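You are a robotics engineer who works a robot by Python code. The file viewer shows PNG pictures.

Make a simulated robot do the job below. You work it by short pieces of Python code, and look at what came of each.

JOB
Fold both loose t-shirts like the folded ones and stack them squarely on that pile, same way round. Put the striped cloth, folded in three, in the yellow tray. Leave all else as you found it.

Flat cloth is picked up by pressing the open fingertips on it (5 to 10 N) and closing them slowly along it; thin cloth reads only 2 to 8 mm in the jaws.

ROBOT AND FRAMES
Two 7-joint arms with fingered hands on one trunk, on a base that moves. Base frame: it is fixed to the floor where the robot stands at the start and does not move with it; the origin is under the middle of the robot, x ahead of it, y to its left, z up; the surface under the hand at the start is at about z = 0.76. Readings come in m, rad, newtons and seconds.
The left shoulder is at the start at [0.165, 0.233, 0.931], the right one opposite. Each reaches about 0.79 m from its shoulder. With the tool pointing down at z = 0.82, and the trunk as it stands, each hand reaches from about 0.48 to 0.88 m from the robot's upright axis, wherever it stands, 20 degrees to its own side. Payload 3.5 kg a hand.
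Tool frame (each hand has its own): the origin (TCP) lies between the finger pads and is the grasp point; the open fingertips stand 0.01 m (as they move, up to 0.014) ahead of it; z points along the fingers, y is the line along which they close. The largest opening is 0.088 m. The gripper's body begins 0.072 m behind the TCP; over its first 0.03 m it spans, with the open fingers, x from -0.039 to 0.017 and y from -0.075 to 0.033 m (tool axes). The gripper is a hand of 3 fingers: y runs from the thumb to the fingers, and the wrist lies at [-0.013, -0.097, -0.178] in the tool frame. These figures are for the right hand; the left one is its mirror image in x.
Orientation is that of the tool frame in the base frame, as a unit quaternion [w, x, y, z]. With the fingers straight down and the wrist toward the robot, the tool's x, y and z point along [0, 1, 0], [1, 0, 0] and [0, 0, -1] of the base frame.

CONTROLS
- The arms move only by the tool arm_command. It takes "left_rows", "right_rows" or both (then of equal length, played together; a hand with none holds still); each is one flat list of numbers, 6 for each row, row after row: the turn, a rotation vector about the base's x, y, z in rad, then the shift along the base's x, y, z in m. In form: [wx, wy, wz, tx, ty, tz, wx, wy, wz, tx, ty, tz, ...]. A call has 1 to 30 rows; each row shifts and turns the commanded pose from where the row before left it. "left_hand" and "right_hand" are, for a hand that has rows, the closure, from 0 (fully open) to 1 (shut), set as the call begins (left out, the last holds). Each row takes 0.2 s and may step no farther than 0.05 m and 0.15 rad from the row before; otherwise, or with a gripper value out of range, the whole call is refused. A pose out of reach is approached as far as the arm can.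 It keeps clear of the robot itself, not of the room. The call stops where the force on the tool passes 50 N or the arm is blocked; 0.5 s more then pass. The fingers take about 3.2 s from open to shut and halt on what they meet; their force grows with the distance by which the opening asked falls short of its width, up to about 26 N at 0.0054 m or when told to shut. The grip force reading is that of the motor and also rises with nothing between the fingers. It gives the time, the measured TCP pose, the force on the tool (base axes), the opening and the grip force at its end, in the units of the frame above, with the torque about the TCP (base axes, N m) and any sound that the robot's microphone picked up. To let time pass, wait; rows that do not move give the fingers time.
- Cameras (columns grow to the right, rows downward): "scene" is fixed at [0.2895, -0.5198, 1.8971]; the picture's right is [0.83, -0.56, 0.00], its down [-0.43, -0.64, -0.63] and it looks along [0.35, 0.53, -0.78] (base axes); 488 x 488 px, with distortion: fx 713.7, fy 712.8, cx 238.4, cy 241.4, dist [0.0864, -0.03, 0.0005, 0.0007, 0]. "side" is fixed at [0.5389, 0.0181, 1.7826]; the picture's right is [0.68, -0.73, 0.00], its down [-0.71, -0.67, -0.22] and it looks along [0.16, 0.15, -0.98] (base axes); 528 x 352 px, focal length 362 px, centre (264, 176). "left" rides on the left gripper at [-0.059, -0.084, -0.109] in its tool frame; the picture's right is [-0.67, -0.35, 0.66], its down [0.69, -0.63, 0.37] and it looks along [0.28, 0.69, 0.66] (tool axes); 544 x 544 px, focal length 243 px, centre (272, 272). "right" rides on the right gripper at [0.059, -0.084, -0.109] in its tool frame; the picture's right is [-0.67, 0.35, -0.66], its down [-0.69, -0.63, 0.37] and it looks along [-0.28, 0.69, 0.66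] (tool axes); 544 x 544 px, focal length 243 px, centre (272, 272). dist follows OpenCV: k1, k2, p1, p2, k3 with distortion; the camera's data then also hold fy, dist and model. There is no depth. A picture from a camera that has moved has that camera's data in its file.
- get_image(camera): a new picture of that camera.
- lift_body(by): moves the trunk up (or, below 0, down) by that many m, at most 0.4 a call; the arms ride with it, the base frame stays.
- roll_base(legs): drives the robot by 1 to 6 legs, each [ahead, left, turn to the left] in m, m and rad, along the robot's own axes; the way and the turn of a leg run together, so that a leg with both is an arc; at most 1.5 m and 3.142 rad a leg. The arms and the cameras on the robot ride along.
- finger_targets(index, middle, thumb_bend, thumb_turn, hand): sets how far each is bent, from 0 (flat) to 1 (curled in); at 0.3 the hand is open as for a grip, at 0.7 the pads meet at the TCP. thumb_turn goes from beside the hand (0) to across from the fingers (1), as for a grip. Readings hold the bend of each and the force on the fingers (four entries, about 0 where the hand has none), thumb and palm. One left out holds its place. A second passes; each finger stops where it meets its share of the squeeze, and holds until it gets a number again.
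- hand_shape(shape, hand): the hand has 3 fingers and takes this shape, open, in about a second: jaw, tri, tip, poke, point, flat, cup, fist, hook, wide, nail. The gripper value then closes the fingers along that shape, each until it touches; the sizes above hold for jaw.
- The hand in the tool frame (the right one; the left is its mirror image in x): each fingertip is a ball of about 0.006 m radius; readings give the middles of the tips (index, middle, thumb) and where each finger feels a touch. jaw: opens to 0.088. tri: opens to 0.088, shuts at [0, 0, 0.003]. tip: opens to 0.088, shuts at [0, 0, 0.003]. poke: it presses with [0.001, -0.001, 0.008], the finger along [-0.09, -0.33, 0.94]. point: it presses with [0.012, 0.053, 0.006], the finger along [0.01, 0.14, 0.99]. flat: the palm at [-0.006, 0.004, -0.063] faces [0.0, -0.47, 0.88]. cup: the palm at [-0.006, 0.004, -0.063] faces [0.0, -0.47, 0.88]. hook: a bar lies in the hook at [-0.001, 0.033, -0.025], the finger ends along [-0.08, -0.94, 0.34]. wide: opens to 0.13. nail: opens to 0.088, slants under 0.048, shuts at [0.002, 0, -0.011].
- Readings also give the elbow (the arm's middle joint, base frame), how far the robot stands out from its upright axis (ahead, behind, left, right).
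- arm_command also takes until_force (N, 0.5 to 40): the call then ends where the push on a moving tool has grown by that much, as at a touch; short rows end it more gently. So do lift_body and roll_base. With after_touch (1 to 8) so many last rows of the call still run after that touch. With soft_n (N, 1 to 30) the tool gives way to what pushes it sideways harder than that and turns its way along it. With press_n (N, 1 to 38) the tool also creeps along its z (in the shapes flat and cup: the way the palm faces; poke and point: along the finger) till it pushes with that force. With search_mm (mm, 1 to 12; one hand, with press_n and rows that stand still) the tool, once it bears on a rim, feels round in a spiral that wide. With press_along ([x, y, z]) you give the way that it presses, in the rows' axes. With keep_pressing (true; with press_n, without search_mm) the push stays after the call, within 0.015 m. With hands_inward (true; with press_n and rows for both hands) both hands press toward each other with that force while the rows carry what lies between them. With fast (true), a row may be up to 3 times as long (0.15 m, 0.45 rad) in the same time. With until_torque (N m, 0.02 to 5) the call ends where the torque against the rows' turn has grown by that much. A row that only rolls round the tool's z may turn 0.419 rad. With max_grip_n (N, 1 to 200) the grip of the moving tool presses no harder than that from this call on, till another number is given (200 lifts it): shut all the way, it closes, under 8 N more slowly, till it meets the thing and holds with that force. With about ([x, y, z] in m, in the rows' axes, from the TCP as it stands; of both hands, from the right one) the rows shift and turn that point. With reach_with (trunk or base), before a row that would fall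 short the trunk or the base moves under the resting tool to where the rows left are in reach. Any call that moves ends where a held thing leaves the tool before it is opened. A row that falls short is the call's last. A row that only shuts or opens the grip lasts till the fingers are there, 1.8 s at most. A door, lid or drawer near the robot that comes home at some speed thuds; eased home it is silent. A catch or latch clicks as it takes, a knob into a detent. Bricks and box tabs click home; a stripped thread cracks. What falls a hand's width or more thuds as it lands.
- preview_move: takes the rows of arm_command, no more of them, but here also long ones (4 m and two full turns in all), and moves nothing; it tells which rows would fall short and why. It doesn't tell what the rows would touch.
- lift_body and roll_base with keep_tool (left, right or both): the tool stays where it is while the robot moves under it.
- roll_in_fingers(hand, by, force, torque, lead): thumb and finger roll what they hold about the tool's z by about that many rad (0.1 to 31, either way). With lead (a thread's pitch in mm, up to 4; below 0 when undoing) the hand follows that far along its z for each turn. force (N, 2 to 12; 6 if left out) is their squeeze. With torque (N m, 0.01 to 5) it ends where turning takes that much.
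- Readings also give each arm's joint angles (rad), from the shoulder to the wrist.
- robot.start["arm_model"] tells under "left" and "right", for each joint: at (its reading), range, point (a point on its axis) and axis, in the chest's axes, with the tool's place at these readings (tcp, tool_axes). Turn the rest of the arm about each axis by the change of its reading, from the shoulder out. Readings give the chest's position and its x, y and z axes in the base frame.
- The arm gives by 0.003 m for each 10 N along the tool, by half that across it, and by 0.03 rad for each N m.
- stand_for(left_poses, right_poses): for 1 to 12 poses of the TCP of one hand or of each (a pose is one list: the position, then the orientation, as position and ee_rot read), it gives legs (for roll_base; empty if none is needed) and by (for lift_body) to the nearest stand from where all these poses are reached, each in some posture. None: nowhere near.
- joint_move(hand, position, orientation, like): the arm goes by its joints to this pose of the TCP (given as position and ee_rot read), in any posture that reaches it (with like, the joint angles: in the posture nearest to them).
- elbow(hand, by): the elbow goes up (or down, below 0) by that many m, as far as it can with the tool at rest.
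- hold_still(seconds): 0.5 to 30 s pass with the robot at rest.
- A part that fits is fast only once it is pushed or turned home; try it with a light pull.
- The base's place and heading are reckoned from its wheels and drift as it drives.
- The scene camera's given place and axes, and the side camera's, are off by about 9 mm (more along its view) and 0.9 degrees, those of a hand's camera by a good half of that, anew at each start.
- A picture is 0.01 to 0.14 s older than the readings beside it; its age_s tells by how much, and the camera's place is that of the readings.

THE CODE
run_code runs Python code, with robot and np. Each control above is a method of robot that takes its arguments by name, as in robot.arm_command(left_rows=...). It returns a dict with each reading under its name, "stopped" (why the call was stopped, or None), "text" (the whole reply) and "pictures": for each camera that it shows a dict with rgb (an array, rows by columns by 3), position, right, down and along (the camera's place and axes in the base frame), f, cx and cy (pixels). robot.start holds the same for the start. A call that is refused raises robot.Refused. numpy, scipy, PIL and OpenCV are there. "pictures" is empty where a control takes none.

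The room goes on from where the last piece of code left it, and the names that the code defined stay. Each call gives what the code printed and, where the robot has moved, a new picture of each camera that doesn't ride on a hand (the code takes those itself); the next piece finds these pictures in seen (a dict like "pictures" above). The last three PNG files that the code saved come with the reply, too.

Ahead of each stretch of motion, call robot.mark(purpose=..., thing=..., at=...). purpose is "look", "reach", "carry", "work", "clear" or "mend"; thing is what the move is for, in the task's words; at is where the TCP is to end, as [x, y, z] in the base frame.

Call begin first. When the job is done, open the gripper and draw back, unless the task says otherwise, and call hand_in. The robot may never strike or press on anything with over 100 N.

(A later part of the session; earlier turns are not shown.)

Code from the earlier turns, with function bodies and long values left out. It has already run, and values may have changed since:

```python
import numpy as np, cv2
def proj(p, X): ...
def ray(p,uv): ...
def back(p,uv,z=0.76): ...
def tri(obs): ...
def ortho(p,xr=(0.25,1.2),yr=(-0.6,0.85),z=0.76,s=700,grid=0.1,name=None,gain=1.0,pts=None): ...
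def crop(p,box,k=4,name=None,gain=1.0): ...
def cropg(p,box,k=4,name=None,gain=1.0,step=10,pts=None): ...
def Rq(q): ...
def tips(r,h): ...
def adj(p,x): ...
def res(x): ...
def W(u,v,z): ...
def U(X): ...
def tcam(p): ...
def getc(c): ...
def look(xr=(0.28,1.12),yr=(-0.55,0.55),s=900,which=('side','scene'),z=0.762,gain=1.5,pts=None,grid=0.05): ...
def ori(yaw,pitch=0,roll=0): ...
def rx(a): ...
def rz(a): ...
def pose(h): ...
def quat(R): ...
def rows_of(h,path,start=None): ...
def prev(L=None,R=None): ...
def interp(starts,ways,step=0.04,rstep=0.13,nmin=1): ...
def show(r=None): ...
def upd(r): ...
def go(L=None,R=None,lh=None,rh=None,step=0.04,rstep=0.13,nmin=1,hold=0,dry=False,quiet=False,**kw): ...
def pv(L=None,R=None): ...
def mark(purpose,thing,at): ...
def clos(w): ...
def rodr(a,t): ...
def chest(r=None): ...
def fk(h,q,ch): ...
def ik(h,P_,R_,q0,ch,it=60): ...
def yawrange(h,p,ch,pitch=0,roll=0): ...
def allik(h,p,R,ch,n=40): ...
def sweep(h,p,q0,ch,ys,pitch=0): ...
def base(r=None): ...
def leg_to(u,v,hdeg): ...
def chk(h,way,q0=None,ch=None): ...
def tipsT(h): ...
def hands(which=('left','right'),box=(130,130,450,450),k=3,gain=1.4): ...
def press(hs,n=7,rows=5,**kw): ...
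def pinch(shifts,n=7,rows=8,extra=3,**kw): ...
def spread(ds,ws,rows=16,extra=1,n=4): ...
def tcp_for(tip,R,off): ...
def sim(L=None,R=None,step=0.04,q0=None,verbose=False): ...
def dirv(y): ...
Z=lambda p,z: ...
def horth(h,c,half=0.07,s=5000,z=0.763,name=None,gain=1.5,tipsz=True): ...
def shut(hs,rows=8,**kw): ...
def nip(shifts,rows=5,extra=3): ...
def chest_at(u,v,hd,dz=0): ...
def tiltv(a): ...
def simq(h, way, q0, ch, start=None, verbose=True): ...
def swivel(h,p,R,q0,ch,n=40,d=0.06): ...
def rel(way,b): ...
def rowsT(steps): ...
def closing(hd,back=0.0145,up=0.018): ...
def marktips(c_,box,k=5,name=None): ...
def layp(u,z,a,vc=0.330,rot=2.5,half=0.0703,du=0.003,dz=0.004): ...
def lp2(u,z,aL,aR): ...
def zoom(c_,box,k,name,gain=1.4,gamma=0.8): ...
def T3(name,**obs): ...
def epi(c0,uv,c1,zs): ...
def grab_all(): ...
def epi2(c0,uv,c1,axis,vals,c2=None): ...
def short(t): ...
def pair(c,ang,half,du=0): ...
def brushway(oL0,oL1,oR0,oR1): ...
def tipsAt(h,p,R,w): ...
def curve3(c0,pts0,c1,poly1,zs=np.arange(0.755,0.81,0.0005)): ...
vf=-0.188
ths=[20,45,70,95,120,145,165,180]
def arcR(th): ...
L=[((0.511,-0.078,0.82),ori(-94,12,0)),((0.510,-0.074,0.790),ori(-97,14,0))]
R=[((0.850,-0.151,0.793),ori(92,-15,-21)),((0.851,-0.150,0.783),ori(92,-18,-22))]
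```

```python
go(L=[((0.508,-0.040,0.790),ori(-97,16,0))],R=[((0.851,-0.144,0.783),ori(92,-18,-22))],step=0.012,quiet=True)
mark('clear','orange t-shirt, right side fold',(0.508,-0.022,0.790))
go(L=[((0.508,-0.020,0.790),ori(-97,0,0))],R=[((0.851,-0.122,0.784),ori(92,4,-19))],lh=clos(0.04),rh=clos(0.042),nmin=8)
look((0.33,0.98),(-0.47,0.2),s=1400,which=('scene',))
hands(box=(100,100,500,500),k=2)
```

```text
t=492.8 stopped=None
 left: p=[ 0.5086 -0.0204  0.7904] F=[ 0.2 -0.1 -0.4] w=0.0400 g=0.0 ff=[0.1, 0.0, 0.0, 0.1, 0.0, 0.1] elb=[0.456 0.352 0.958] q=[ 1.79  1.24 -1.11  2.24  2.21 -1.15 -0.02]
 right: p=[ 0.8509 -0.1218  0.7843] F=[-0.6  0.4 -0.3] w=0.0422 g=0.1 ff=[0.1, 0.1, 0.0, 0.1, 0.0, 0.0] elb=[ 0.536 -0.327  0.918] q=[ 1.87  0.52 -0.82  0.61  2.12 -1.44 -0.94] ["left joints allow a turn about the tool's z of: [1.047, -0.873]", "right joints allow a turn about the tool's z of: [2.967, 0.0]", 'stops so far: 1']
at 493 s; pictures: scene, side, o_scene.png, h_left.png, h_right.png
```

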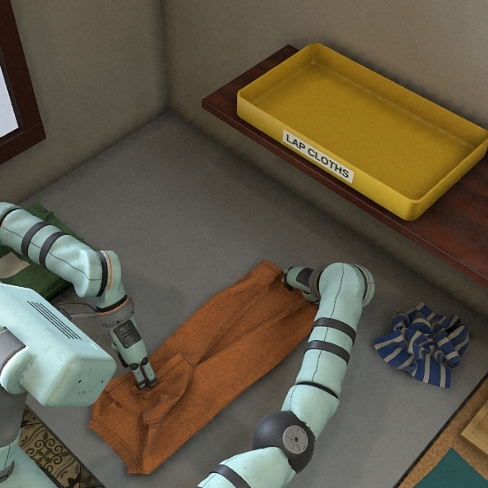

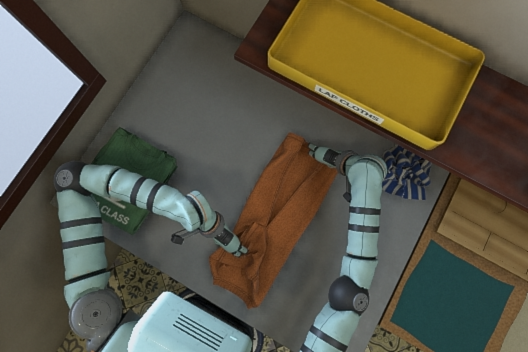

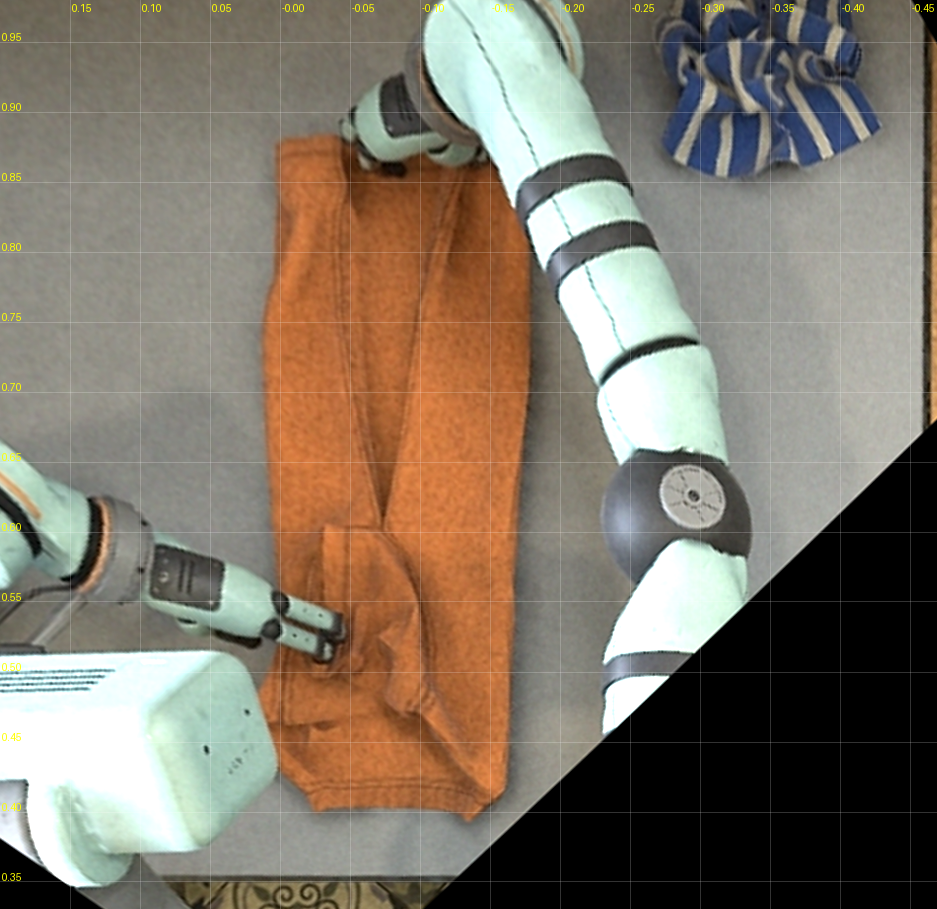

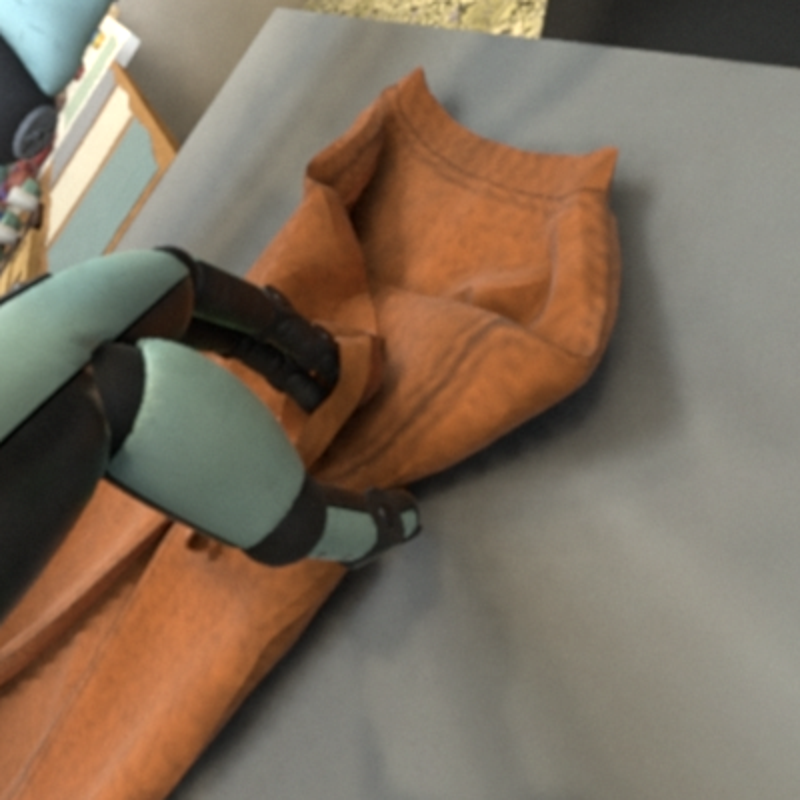

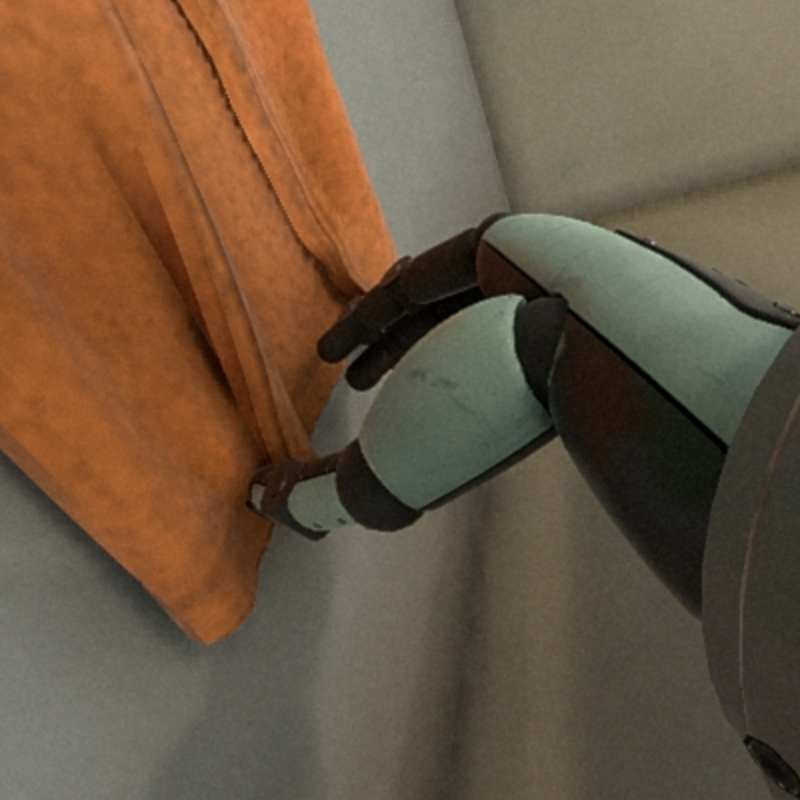

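```python
Lb=[((0.507,0.000,0.789),ori(-97,-6,0)),((0.507,0.018,0.796),ori(-96,-8,0)),((0.53,0.022,0.83),ori(-88,-4,0))]
Rb=[((0.851,-0.102,0.784),ori(92,10,-18)),((0.851,-0.082,0.787),ori(92,14,-17)),((0.848,-0.085,0.82),ori(84,14,-15))]
for p,R_ in Rb: print(np.round(tipsAt('right',p,R_,0.042),3).tolist())
for p,R_ in Lb: print(np.round(tipsAt('left',p,R_,0.04),3).tolist())
for pit,yw in ((0,20),(8,20),(8,30)):
    print(pit,yw)
    sim(L=Lb+[((0.70,0.0,0.84),ori(-50,0,0)),((0.858,-0.022,0.80),ori(-yw,pit)),((0.858,-0.022,0.772),ori(-yw,pit))],R=Rb+[((0.85,-0.13,0.83),ori(50,8,-6)),((0.858,-0.156,0.80),ori(yw,pit)),((0.858,-0.156,0.772),ori(yw,pit))])
```

```text
[[0.845, -0.075, 0.784], [0.858, -0.074, 0.789], [0.854, -0.128, 0.777]]
[[0.844, -0.055, 0.789], [0.858, -0.054, 0.793], [0.855, -0.108, 0.778]]
[[0.845, -0.057, 0.822], [0.859, -0.059, 0.826], [0.848, -0.111, 0.811]]
[[0.499, -0.025, 0.783], [0.513, -0.027, 0.783], [0.51, 0.026, 0.789]]
[[0.499, -0.007, 0.789], [0.513, -0.009, 0.789], [0.51, 0.045, 0.797]]
[[0.526, -0.004, 0.825], [0.54, -0.004, 0.825], [0.529, 0.049, 0.829]]
0 20
 left: maxerr 0.000 elbow zmin 0.955 v[0.18,0.37] end [0.53 0.18 0.95] wrist zmin 0.95 zmax 1.02 umax 0.77 vmax 0.11 qend [ 2.02  0.64 -1.4   0.91  1.73 -1.1   0.73] q4[0.90,2.25]
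 right: maxerr 0.038 elbow zmin 0.928 v[-0.28,-0.24] end [ 0.53 -0.24  0.95] wrist zmin 0.93 zmax 1.00 umax 0.82 vmax -0.19 qend [ 2.07  0.27 -1.07  0.07  1.76 -1.21  0.2 ] q4[0.07,0.30]
16 rows: right hand would fall short: row 2 (row 2: the arm is stretched; short by 0.008 m and 0.035 rad; another posture of the arm reaches the last pose; with reach_with the robot looks for a place from which the rows are in reach)
8 20
 left: maxerr 0.000 elbow zmin 0.949 v[0.21,0.37] end [0.53 0.21 0.95] wrist zmin 0.93 zmax 1.02 umax 0.75 vmax 0.11 qend [ 1.97  0.74 -1.39  1.11  1.49 -0.96  0.88] q4[1.11,2.25]
 right: maxerr 0.056 elbow zmin 0.928 v[-0.28,-0.24] end [ 0.53 -0.24  0.95] wrist zmin 0.93 zmax 1.00 umax 0.82 vmax -0.20 qend [ 2.05  0.28 -1.06  0.07  1.73 -1.06  0.12] q4[0.07,0.30]
16 rows: right hand would fall short: row 2 (row 2: the arm is stretched; short by 0.008 m and 0.035 rad; another posture of the arm reaches the last pose; with reach_with the robot looks for a place from which the rows are in reach)
8 30
 left: maxerr 0.000 elbow zmin 0.939 v[0.22,0.37] end [0.53 0.22 0.94] wrist zmin 0.93 zmax 1.02 umax 0.76 vmax 0.11 qend [ 1.93  0.74 -1.32  1.06  1.64 -0.92  0.54] q4[1.05,2.25]
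 right: maxerr 0.049 elbow zmin 0.928 v[-0.28,-0.25] end [ 0.53 -0.25  0.95] wrist zmin 0.93 zmax 1.00 umax 0.82 vmax -0.21 qend [ 2.03  0.31 -0.96  0.07  1.84 -1.11 -0.14] q4[0.07,0.30]
16 rows: right hand would fall short: row 2 (row 2: the arm is stretched; short by 0.008 m and 0.035 rad; another posture of the arm reaches the last pose; with reach_with the robot looks for a place from which the rows are in reach)
at 493 s; pictures: scene, side
```

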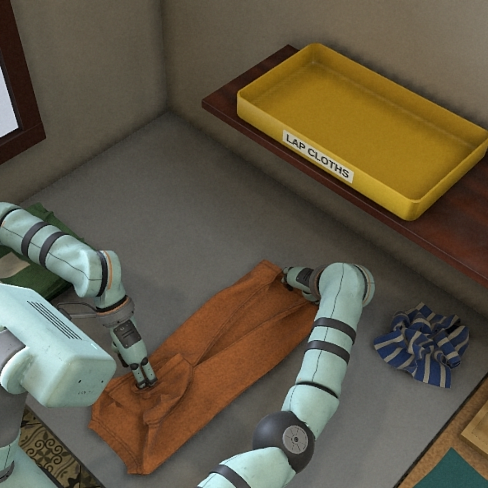

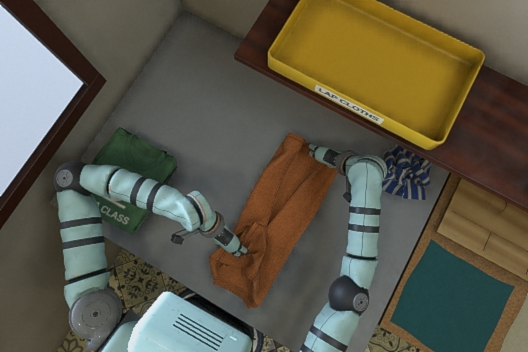

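```python
Lb=[((0.507,0.000,0.790),ori(-97,-6,0)),((0.507,0.016,0.797),ori(-96,-8,0)),((0.535,0.02,0.835),ori(-86,-4,0))]
Rb=[((0.848,-0.103,0.785),ori(88,8,-24)),((0.846,-0.086,0.789),ori(84,10,-25)),((0.842,-0.092,0.825),ori(68,12,-18))]
sim(L=Lb,R=Rb)
go(L=Lb,R=Rb,step=0.012)
look((0.33,0.98),(-0.47,0.2),s=1400,which=('scene',))
hands(box=(60,20,540,500),k=2)
```

```text
left: maxerr 0.000 elbow zmin 0.969 v[0.35,0.37] end [0.43 0.37 0.99] wrist zmin 0.98 zmax 1.02 umax 0.54 vmax 0.11 qend [ 1.91  1.36 -1.12  2.18  2.32 -1.27  0.1 ] q4[2.18,2.25]
 right: maxerr 0.000 elbow zmin 0.894 v[-0.37,-0.35] end [ 0.53 -0.37  0.92] wrist zmin 0.94 zmax 0.98 umax 0.79 vmax -0.20 qend [ 1.85  0.66 -0.95  1.03  1.82 -1.07 -0.36] q4[0.81,1.03]
5 rows: every row is in reach
t=495.5 stopped=None
 left: p=[0.5351 0.0202 0.835 ] F=[ 0.1 -0.  -0.5] w=0.0400 g=0.0 ff=[0.0, 0.0, 0.0, 0.0, 0.1, 0.0] elb=[0.431 0.37  0.993] q=[ 1.92  1.36 -1.1   2.19  2.33 -1.28  0.12]
 right: p=[ 0.8416 -0.0925  0.825 ] F=[-0.9 -0.3  0.1] w=0.0422 g=0.1 ff=[0.1, 0.0, 0.0, 0.0, 0.1, 0.1] elb=[ 0.531 -0.376  0.926] q=[ 1.87  0.7  -0.99  1.08  1.84 -1.04 -0.34] ["left joints allow a turn about the tool's z of: [0.873, -2.269]", "right joints allow a turn about the tool's z of: [2.443, -0.524]", 'stops so far: 1']
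at 496 s; pictures: scene, side, o_scene.png, h_left.png, h_right.png
```

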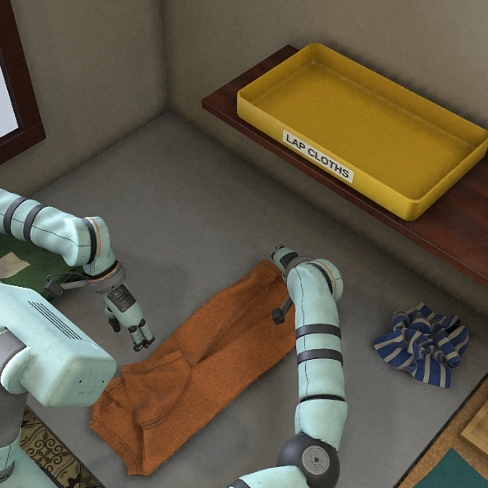

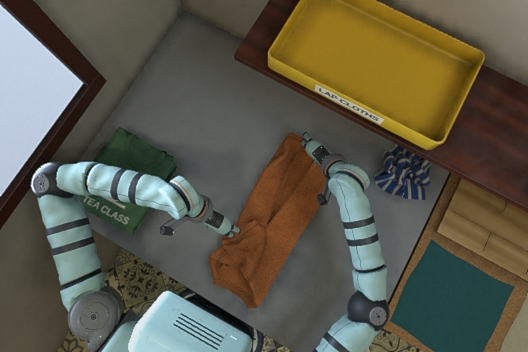

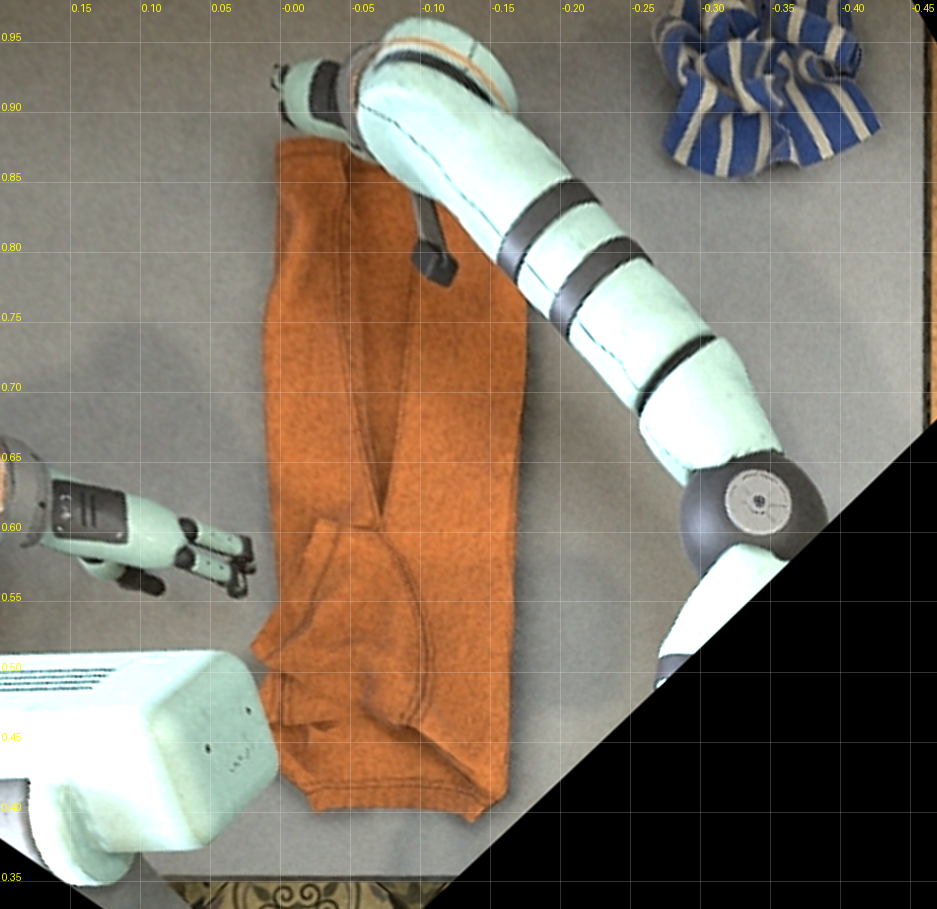

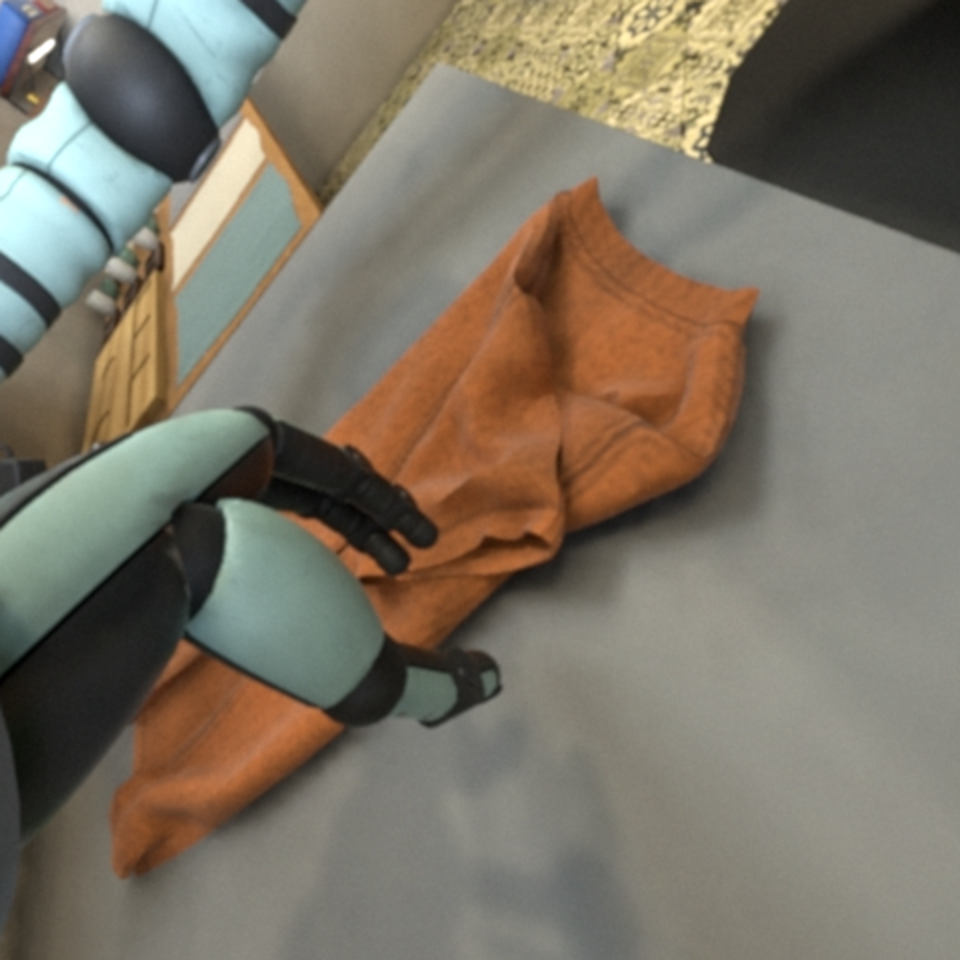

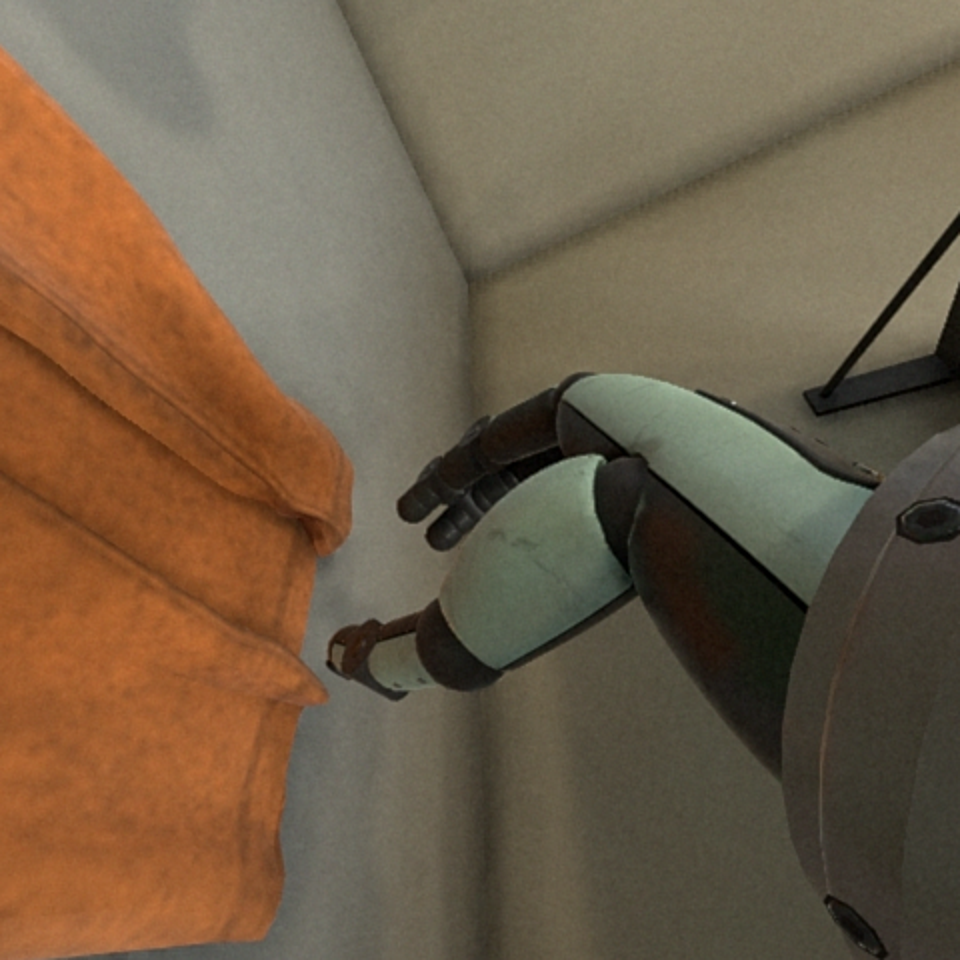

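```python
RhL=ori(-20,3); RhR=ori(20,3)
L=[((0.68,0.012,0.85),ori(-52,0,0)),((0.80,-0.008,0.835),ori(-28,3,0)),((0.857,-0.019,0.806),RhL)]
R=[((0.846,-0.135,0.835),ori(46,8,-8)),((0.853,-0.155,0.825),ori(28,4,-2)),((0.857,-0.157,0.806),RhR)]
sim(L=L,R=R)
```

```text
left: maxerr 0.000 elbow zmin 0.967 v[0.20,0.37] end [0.53 0.2  0.97] wrist zmin 0.98 zmax 1.03 umax 0.76 vmax 0.11 qend [ 2.04  0.71 -1.36  1.    1.69 -1.12  0.78] q4[1.00,2.11]
 right: maxerr 0.000 elbow zmin 0.929 v[-0.39,-0.38] end [ 0.53 -0.38  0.96] wrist zmin 0.98 zmax 1.00 umax 0.76 vmax -0.21 qend [ 1.99  0.74 -1.26  1.03  1.64 -1.18  0.79] q4[1.03,1.09]
11 rows: every row is in reach
at 496 s; pictures: scene, side
```

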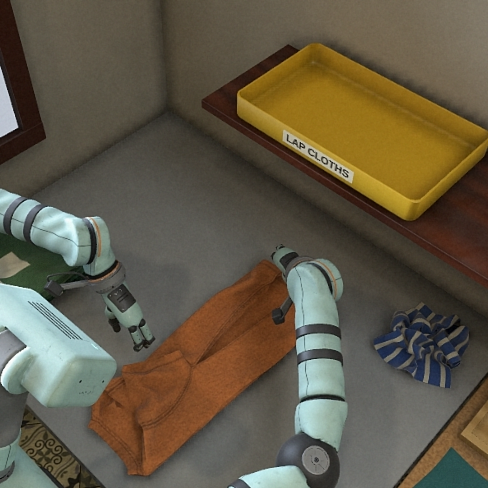

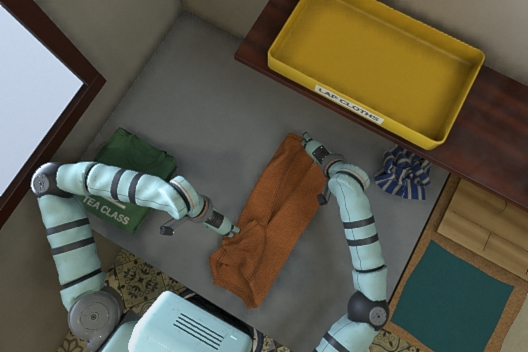

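```python
mark('reach','orange t-shirt, hem',(0.857,-0.019,0.772))
go(L=L,R=R,lh=clos(0.036),rh=clos(0.036))
horth('left',(0.86,-0.025),half=0.06)
horth('right',(0.86,-0.15),half=0.06)
look((0.33,0.98),(-0.35,0.2),s=1400,which=('side',))
```

```text
t=498.2 stopped=None
 left: p=[ 0.8575 -0.0199  0.8056] F=[0.3 0.2 0.7] w=0.0363 g=0.0 ff=[0.0, 0.0, 0.0, 0.1, 0.0, 0.0] elb=[0.528 0.203 0.973] q=[ 2.05  0.72 -1.38  1.03  1.69 -1.12  0.8 ]
 right: p=[ 0.8569 -0.1573  0.8055] F=[-1.1  0.3 -0.1] w=0.0363 g=0.1 ff=[0.0, 0.0, 0.0, 0.0, 0.0, 0.0] elb=[ 0.529 -0.381  0.962] q=[ 2.    0.76 -1.27  1.08  1.62 -1.18  0.83] ["left joints allow a turn about the tool's z of: [0.698, -1.047]", "right joints allow a turn about the tool's z of: [1.222, -0.698]", 'stops so far: 1']
at 498 s; pictures: scene, side, h_left.png, h_right.png, o_side.png
```

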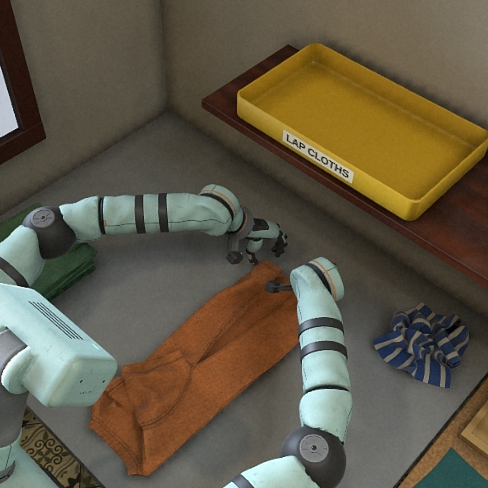

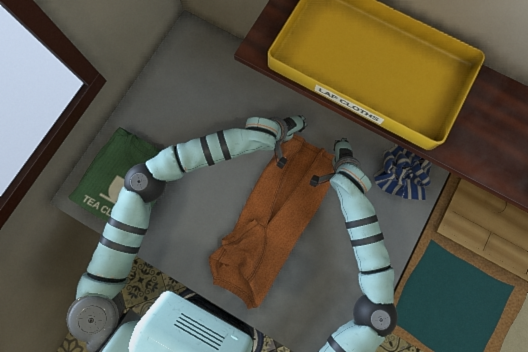

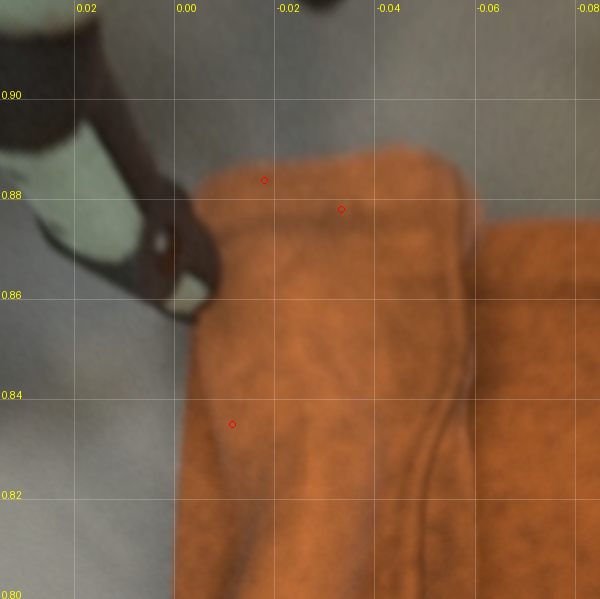

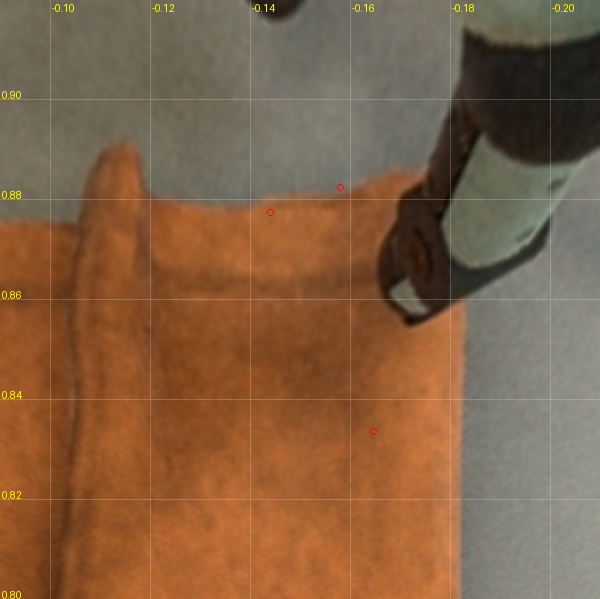

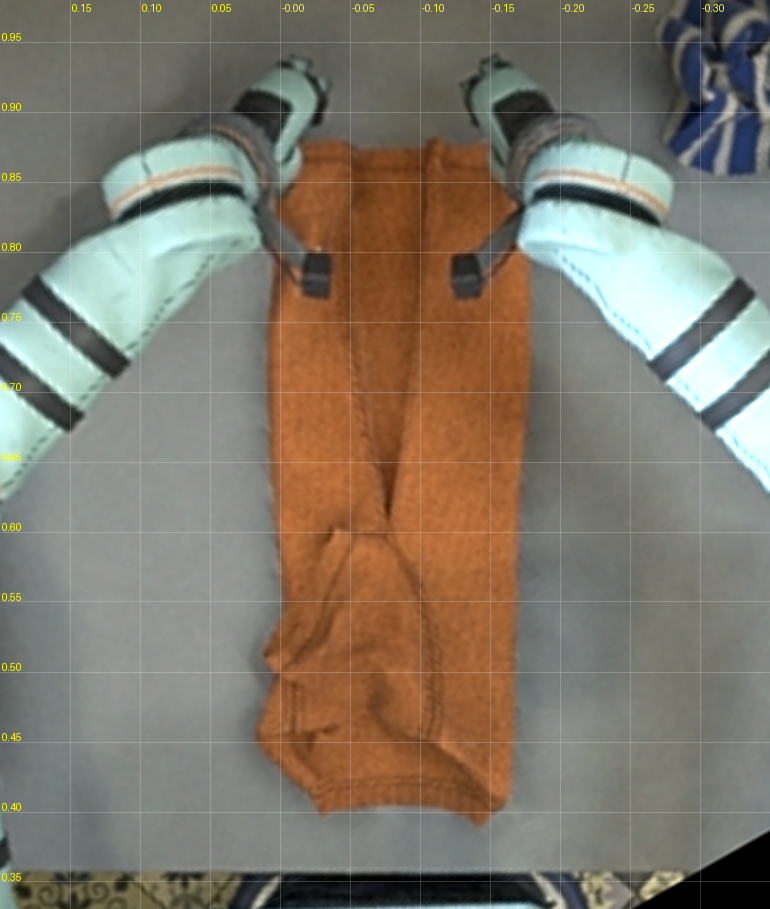

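```python
RhL=ori(-20,-3); RhR=ori(20,-3)
go(L=[((0.865,-0.023,0.790),RhL),((0.865,-0.023,0.7725),RhL)],R=[((0.863,-0.154,0.790),RhR),((0.863,-0.154,0.7725),RhR)],step=0.012,press_n=7,press_along=[0,0,-1],hold=3)
pinch({'left':(-0.0135,0.005),'right':(-0.0135,-0.005)},rows=9)
hands(box=(130,180,450,450),k=3)
```

```text
t=500.1 stopped=None
 left: p=[ 0.8648 -0.0229  0.7721] F=[ 0.8 -0.3  1.5] w=0.0363 g=0.0 ff=[0.0, 0.1, 0.1, 0.1, 0.0, 0.1] elb=[0.534 0.164 0.954] q=[ 2.02  0.58 -1.35  0.78  1.78 -1.19  0.67]
 right: p=[ 0.8632 -0.1539  0.7715] F=[ 0.2 -0.3  9.9] w=0.0348 g=0.1 ff=[0.3, 0.1, 0.0, 0.0, 0.0, 0.0] elb=[ 0.535 -0.344  0.945] q=[ 1.97  0.63 -1.25  0.84  1.72 -1.24  0.68] ["left joints allow a turn about the tool's z of: [0.349, -0.873]", "right joints allow a turn about the tool's z of: [0.873, -0.524]", 'stops so far: 1']
t=502.9 stopped=None
 left: p=[ 0.8507 -0.018   0.7715] F=[-1.   0.1  6.1] w=0.0000 g=26.2 ff=[0.1, 0.0, 0.0, 0.0, 0.0, 0.1] elb=[0.532 0.187 0.957] q=[ 2.02  0.65 -1.37  0.93  1.75 -1.19  0.76]
 right: p=[ 0.8496 -0.1589  0.772 ] F=[-1.1  0.7  5.5] w=0.0000 g=26.2 ff=[0.0, 0.0, 0.0, 0.1, 0.0, 0.0] elb=[ 0.532 -0.366  0.946] q=[ 1.96  0.7  -1.26  0.98  1.69 -1.24  0.77] ["left joints allow a turn about the tool's z of: [0.524, -1.047]", "right joints allow a turn about the tool's z of: [1.047, -0.698]", 'stops so far: 1']
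at 503 s; pictures: scene, side, h_left.png, h_right.png
```

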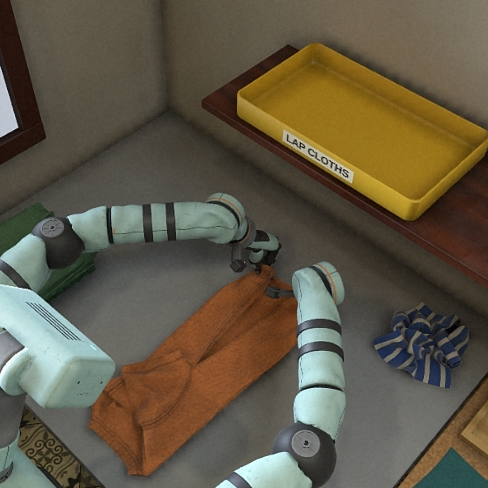

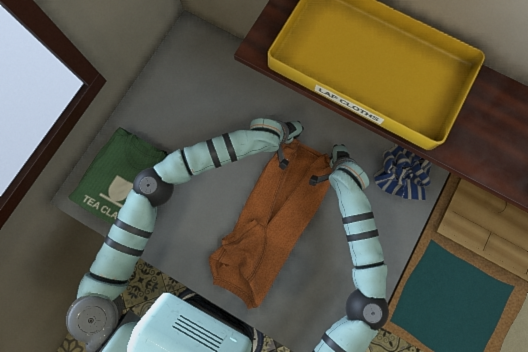

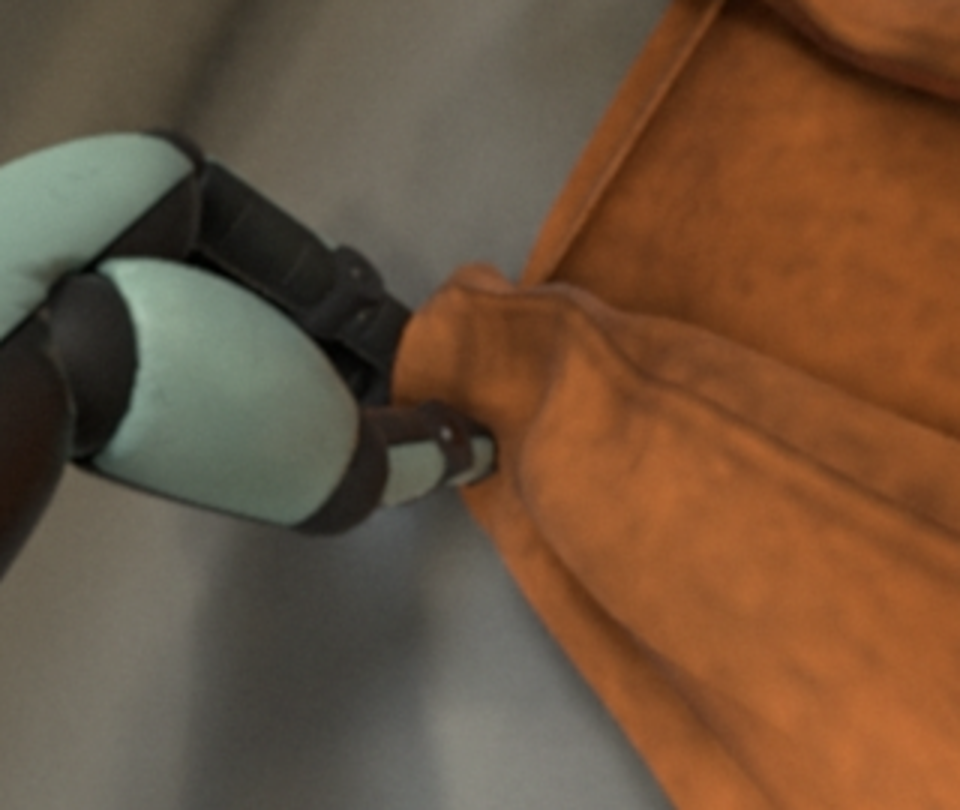

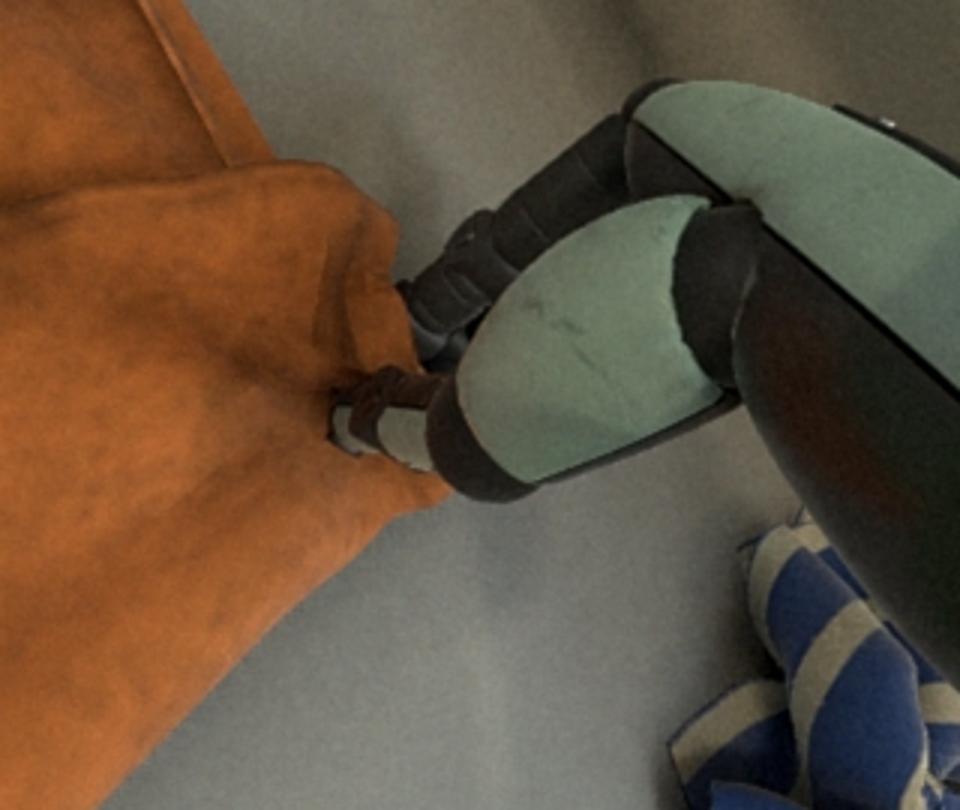

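```python
mark('work','orange t-shirt, half fold',(0.434,-0.010,0.795))
def hp(u,z,pit,dv=0.0): return ((u,-0.018+dv,z),ori(-20,pit)),((u,-0.159+dv,z),ori(20,pit))
pts=[hp(0.842,0.81,0),hp(0.822,0.855,3),hp(0.788,0.897,7,0.001),hp(0.745,0.925,12,0.002)]
L=[p[0] for p in pts]; R=[p[1] for p in pts]
sim(L=L,R=R)
go(L=L,R=R,step=0.025)
hands(box=(60,60,540,540),k=2)
```

```text
left: maxerr 0.000 elbow zmin 0.974 v[0.20,0.29] end [0.48 0.29 1.04] wrist zmin 0.99 zmax 1.08 umax 0.76 vmax 0.04 qend [ 2.23  1.07 -1.35  1.7   1.62 -1.28  1.27] q4[1.02,1.70]
 right: maxerr 0.000 elbow zmin 0.961 v[-0.46,-0.38] end [ 0.49 -0.46  1.02] wrist zmin 0.99 zmax 1.08 umax 0.76 vmax -0.20 qend [ 2.13  1.08 -1.23  1.71  1.61 -1.36  1.27] q4[1.06,1.71]
7 rows: every row is in reach
t=505.5 stopped=None
 left: p=[ 0.7451 -0.0164  0.922 ] F=[ 0.2 -0.1  0.3] w=0.0000 g=25.8 ff=[0.0, 0.1, 0.0, 0.0, 0.0, 0.1] elb=[0.481 0.288 1.04 ] q=[ 2.22  1.08 -1.34  1.72  1.62 -1.3   1.3 ]
 right: p=[ 0.745  -0.1581  0.9215] F=[-0.3  0.3 -0.3] w=0.0000 g=25.7 ff=[0.0, 0.0, 0.0, 0.1, 0.1, 0.0] elb=[ 0.485 -0.461  1.022] q=[ 2.13  1.1  -1.22  1.74  1.61 -1.38  1.29] ["left joints allow a turn about the tool's z of: [1.92, -1.92]", "right joints allow a turn about the tool's z of: [1.92, -1.92]", 'stops so far: 1']
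at 506 s; pictures: scene, side, h_left.png, h_right.png
```

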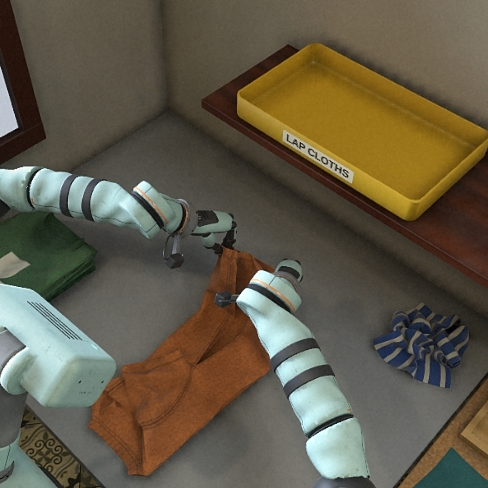

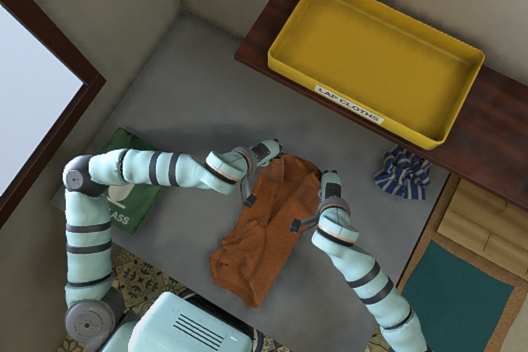

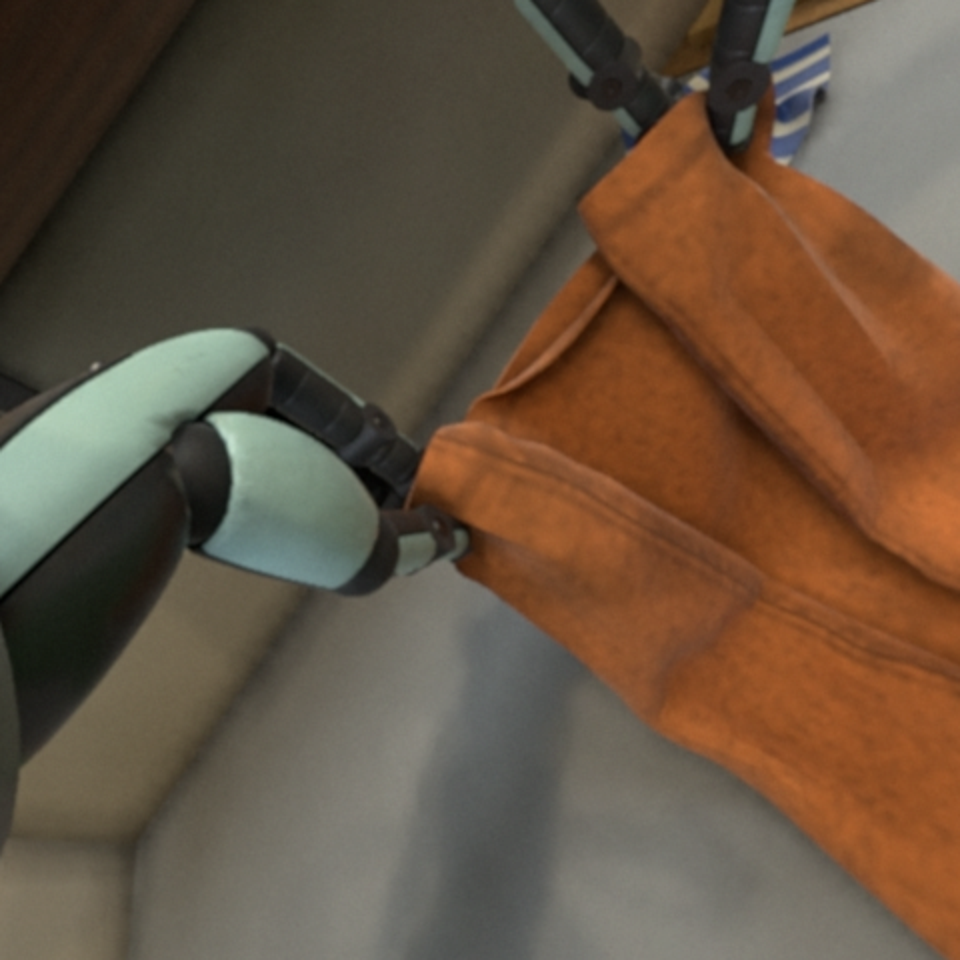

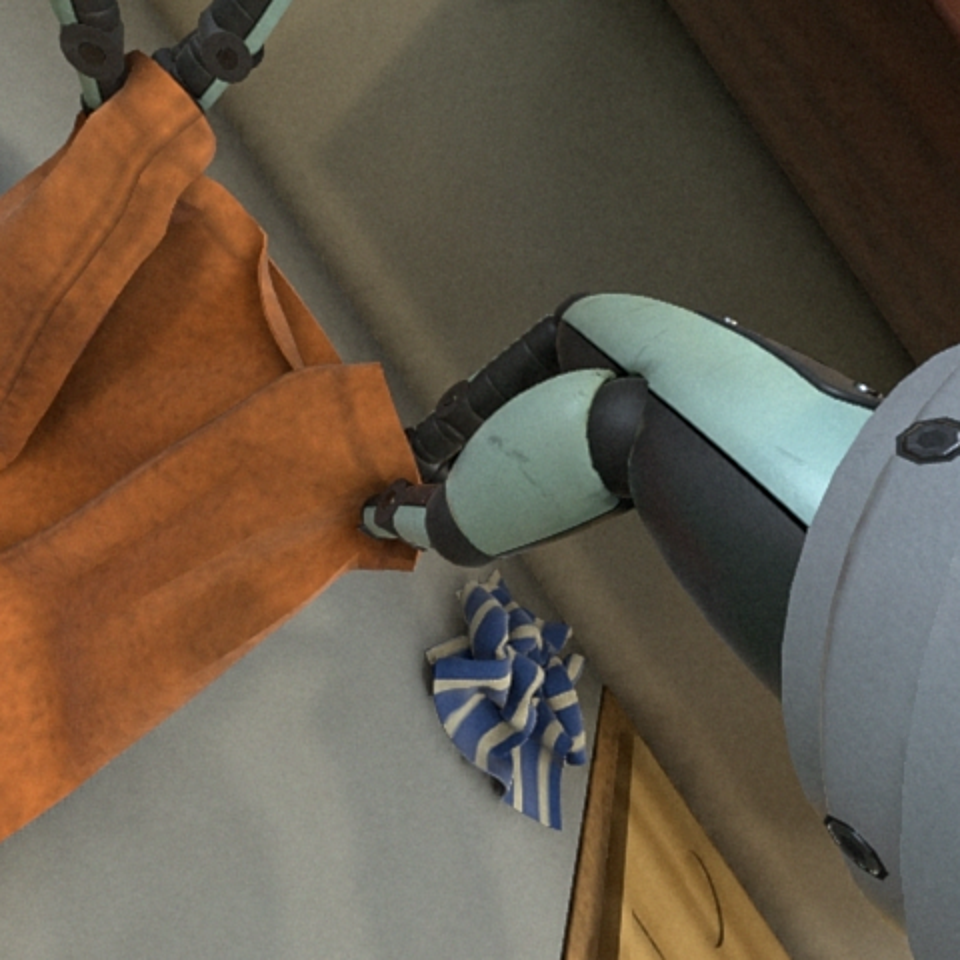

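```python
b=base(); print(b)
upd(robot.roll_base(legs=[leg_to(-0.141,-0.077,0.3)])); show(); print(base())
look((0.30,0.85),(-0.35,0.2),s=1600)
```

```text
(np.float64(0.06881316874000949), np.float64(-0.0794880356277533), np.float64(0.2718039650874279))
t=508.1 stopped=None
 left: p=[ 0.5402 -0.0121  0.9208] F=[0.7 0.7 1.3] w=0.0000 g=25.6 ff=[0.1, 0.1, 0.0, 0.0, 0.0, 0.1] elb=[0.274 0.292 1.04 ] q=[ 2.22  1.08 -1.34  1.72  1.62 -1.3   1.3 ]
 right: p=[ 0.5402 -0.1535  0.9208] F=[-0.9  0.4  0.8] w=0.0000 g=26.3 ff=[0.1, 0.0, 0.0, 0.1, 0.0, 0.0] elb=[ 0.28  -0.458  1.022] q=[ 2.13  1.09 -1.22  1.74  1.62 -1.38  1.29] ['stops so far: 1']
(np.float64(-0.13323450961266703), np.float64(-0.08327956200816704), np.float64(0.3863955241135926))
at 508 s; pictures: scene, side, o_side.png, o_scene.png
```

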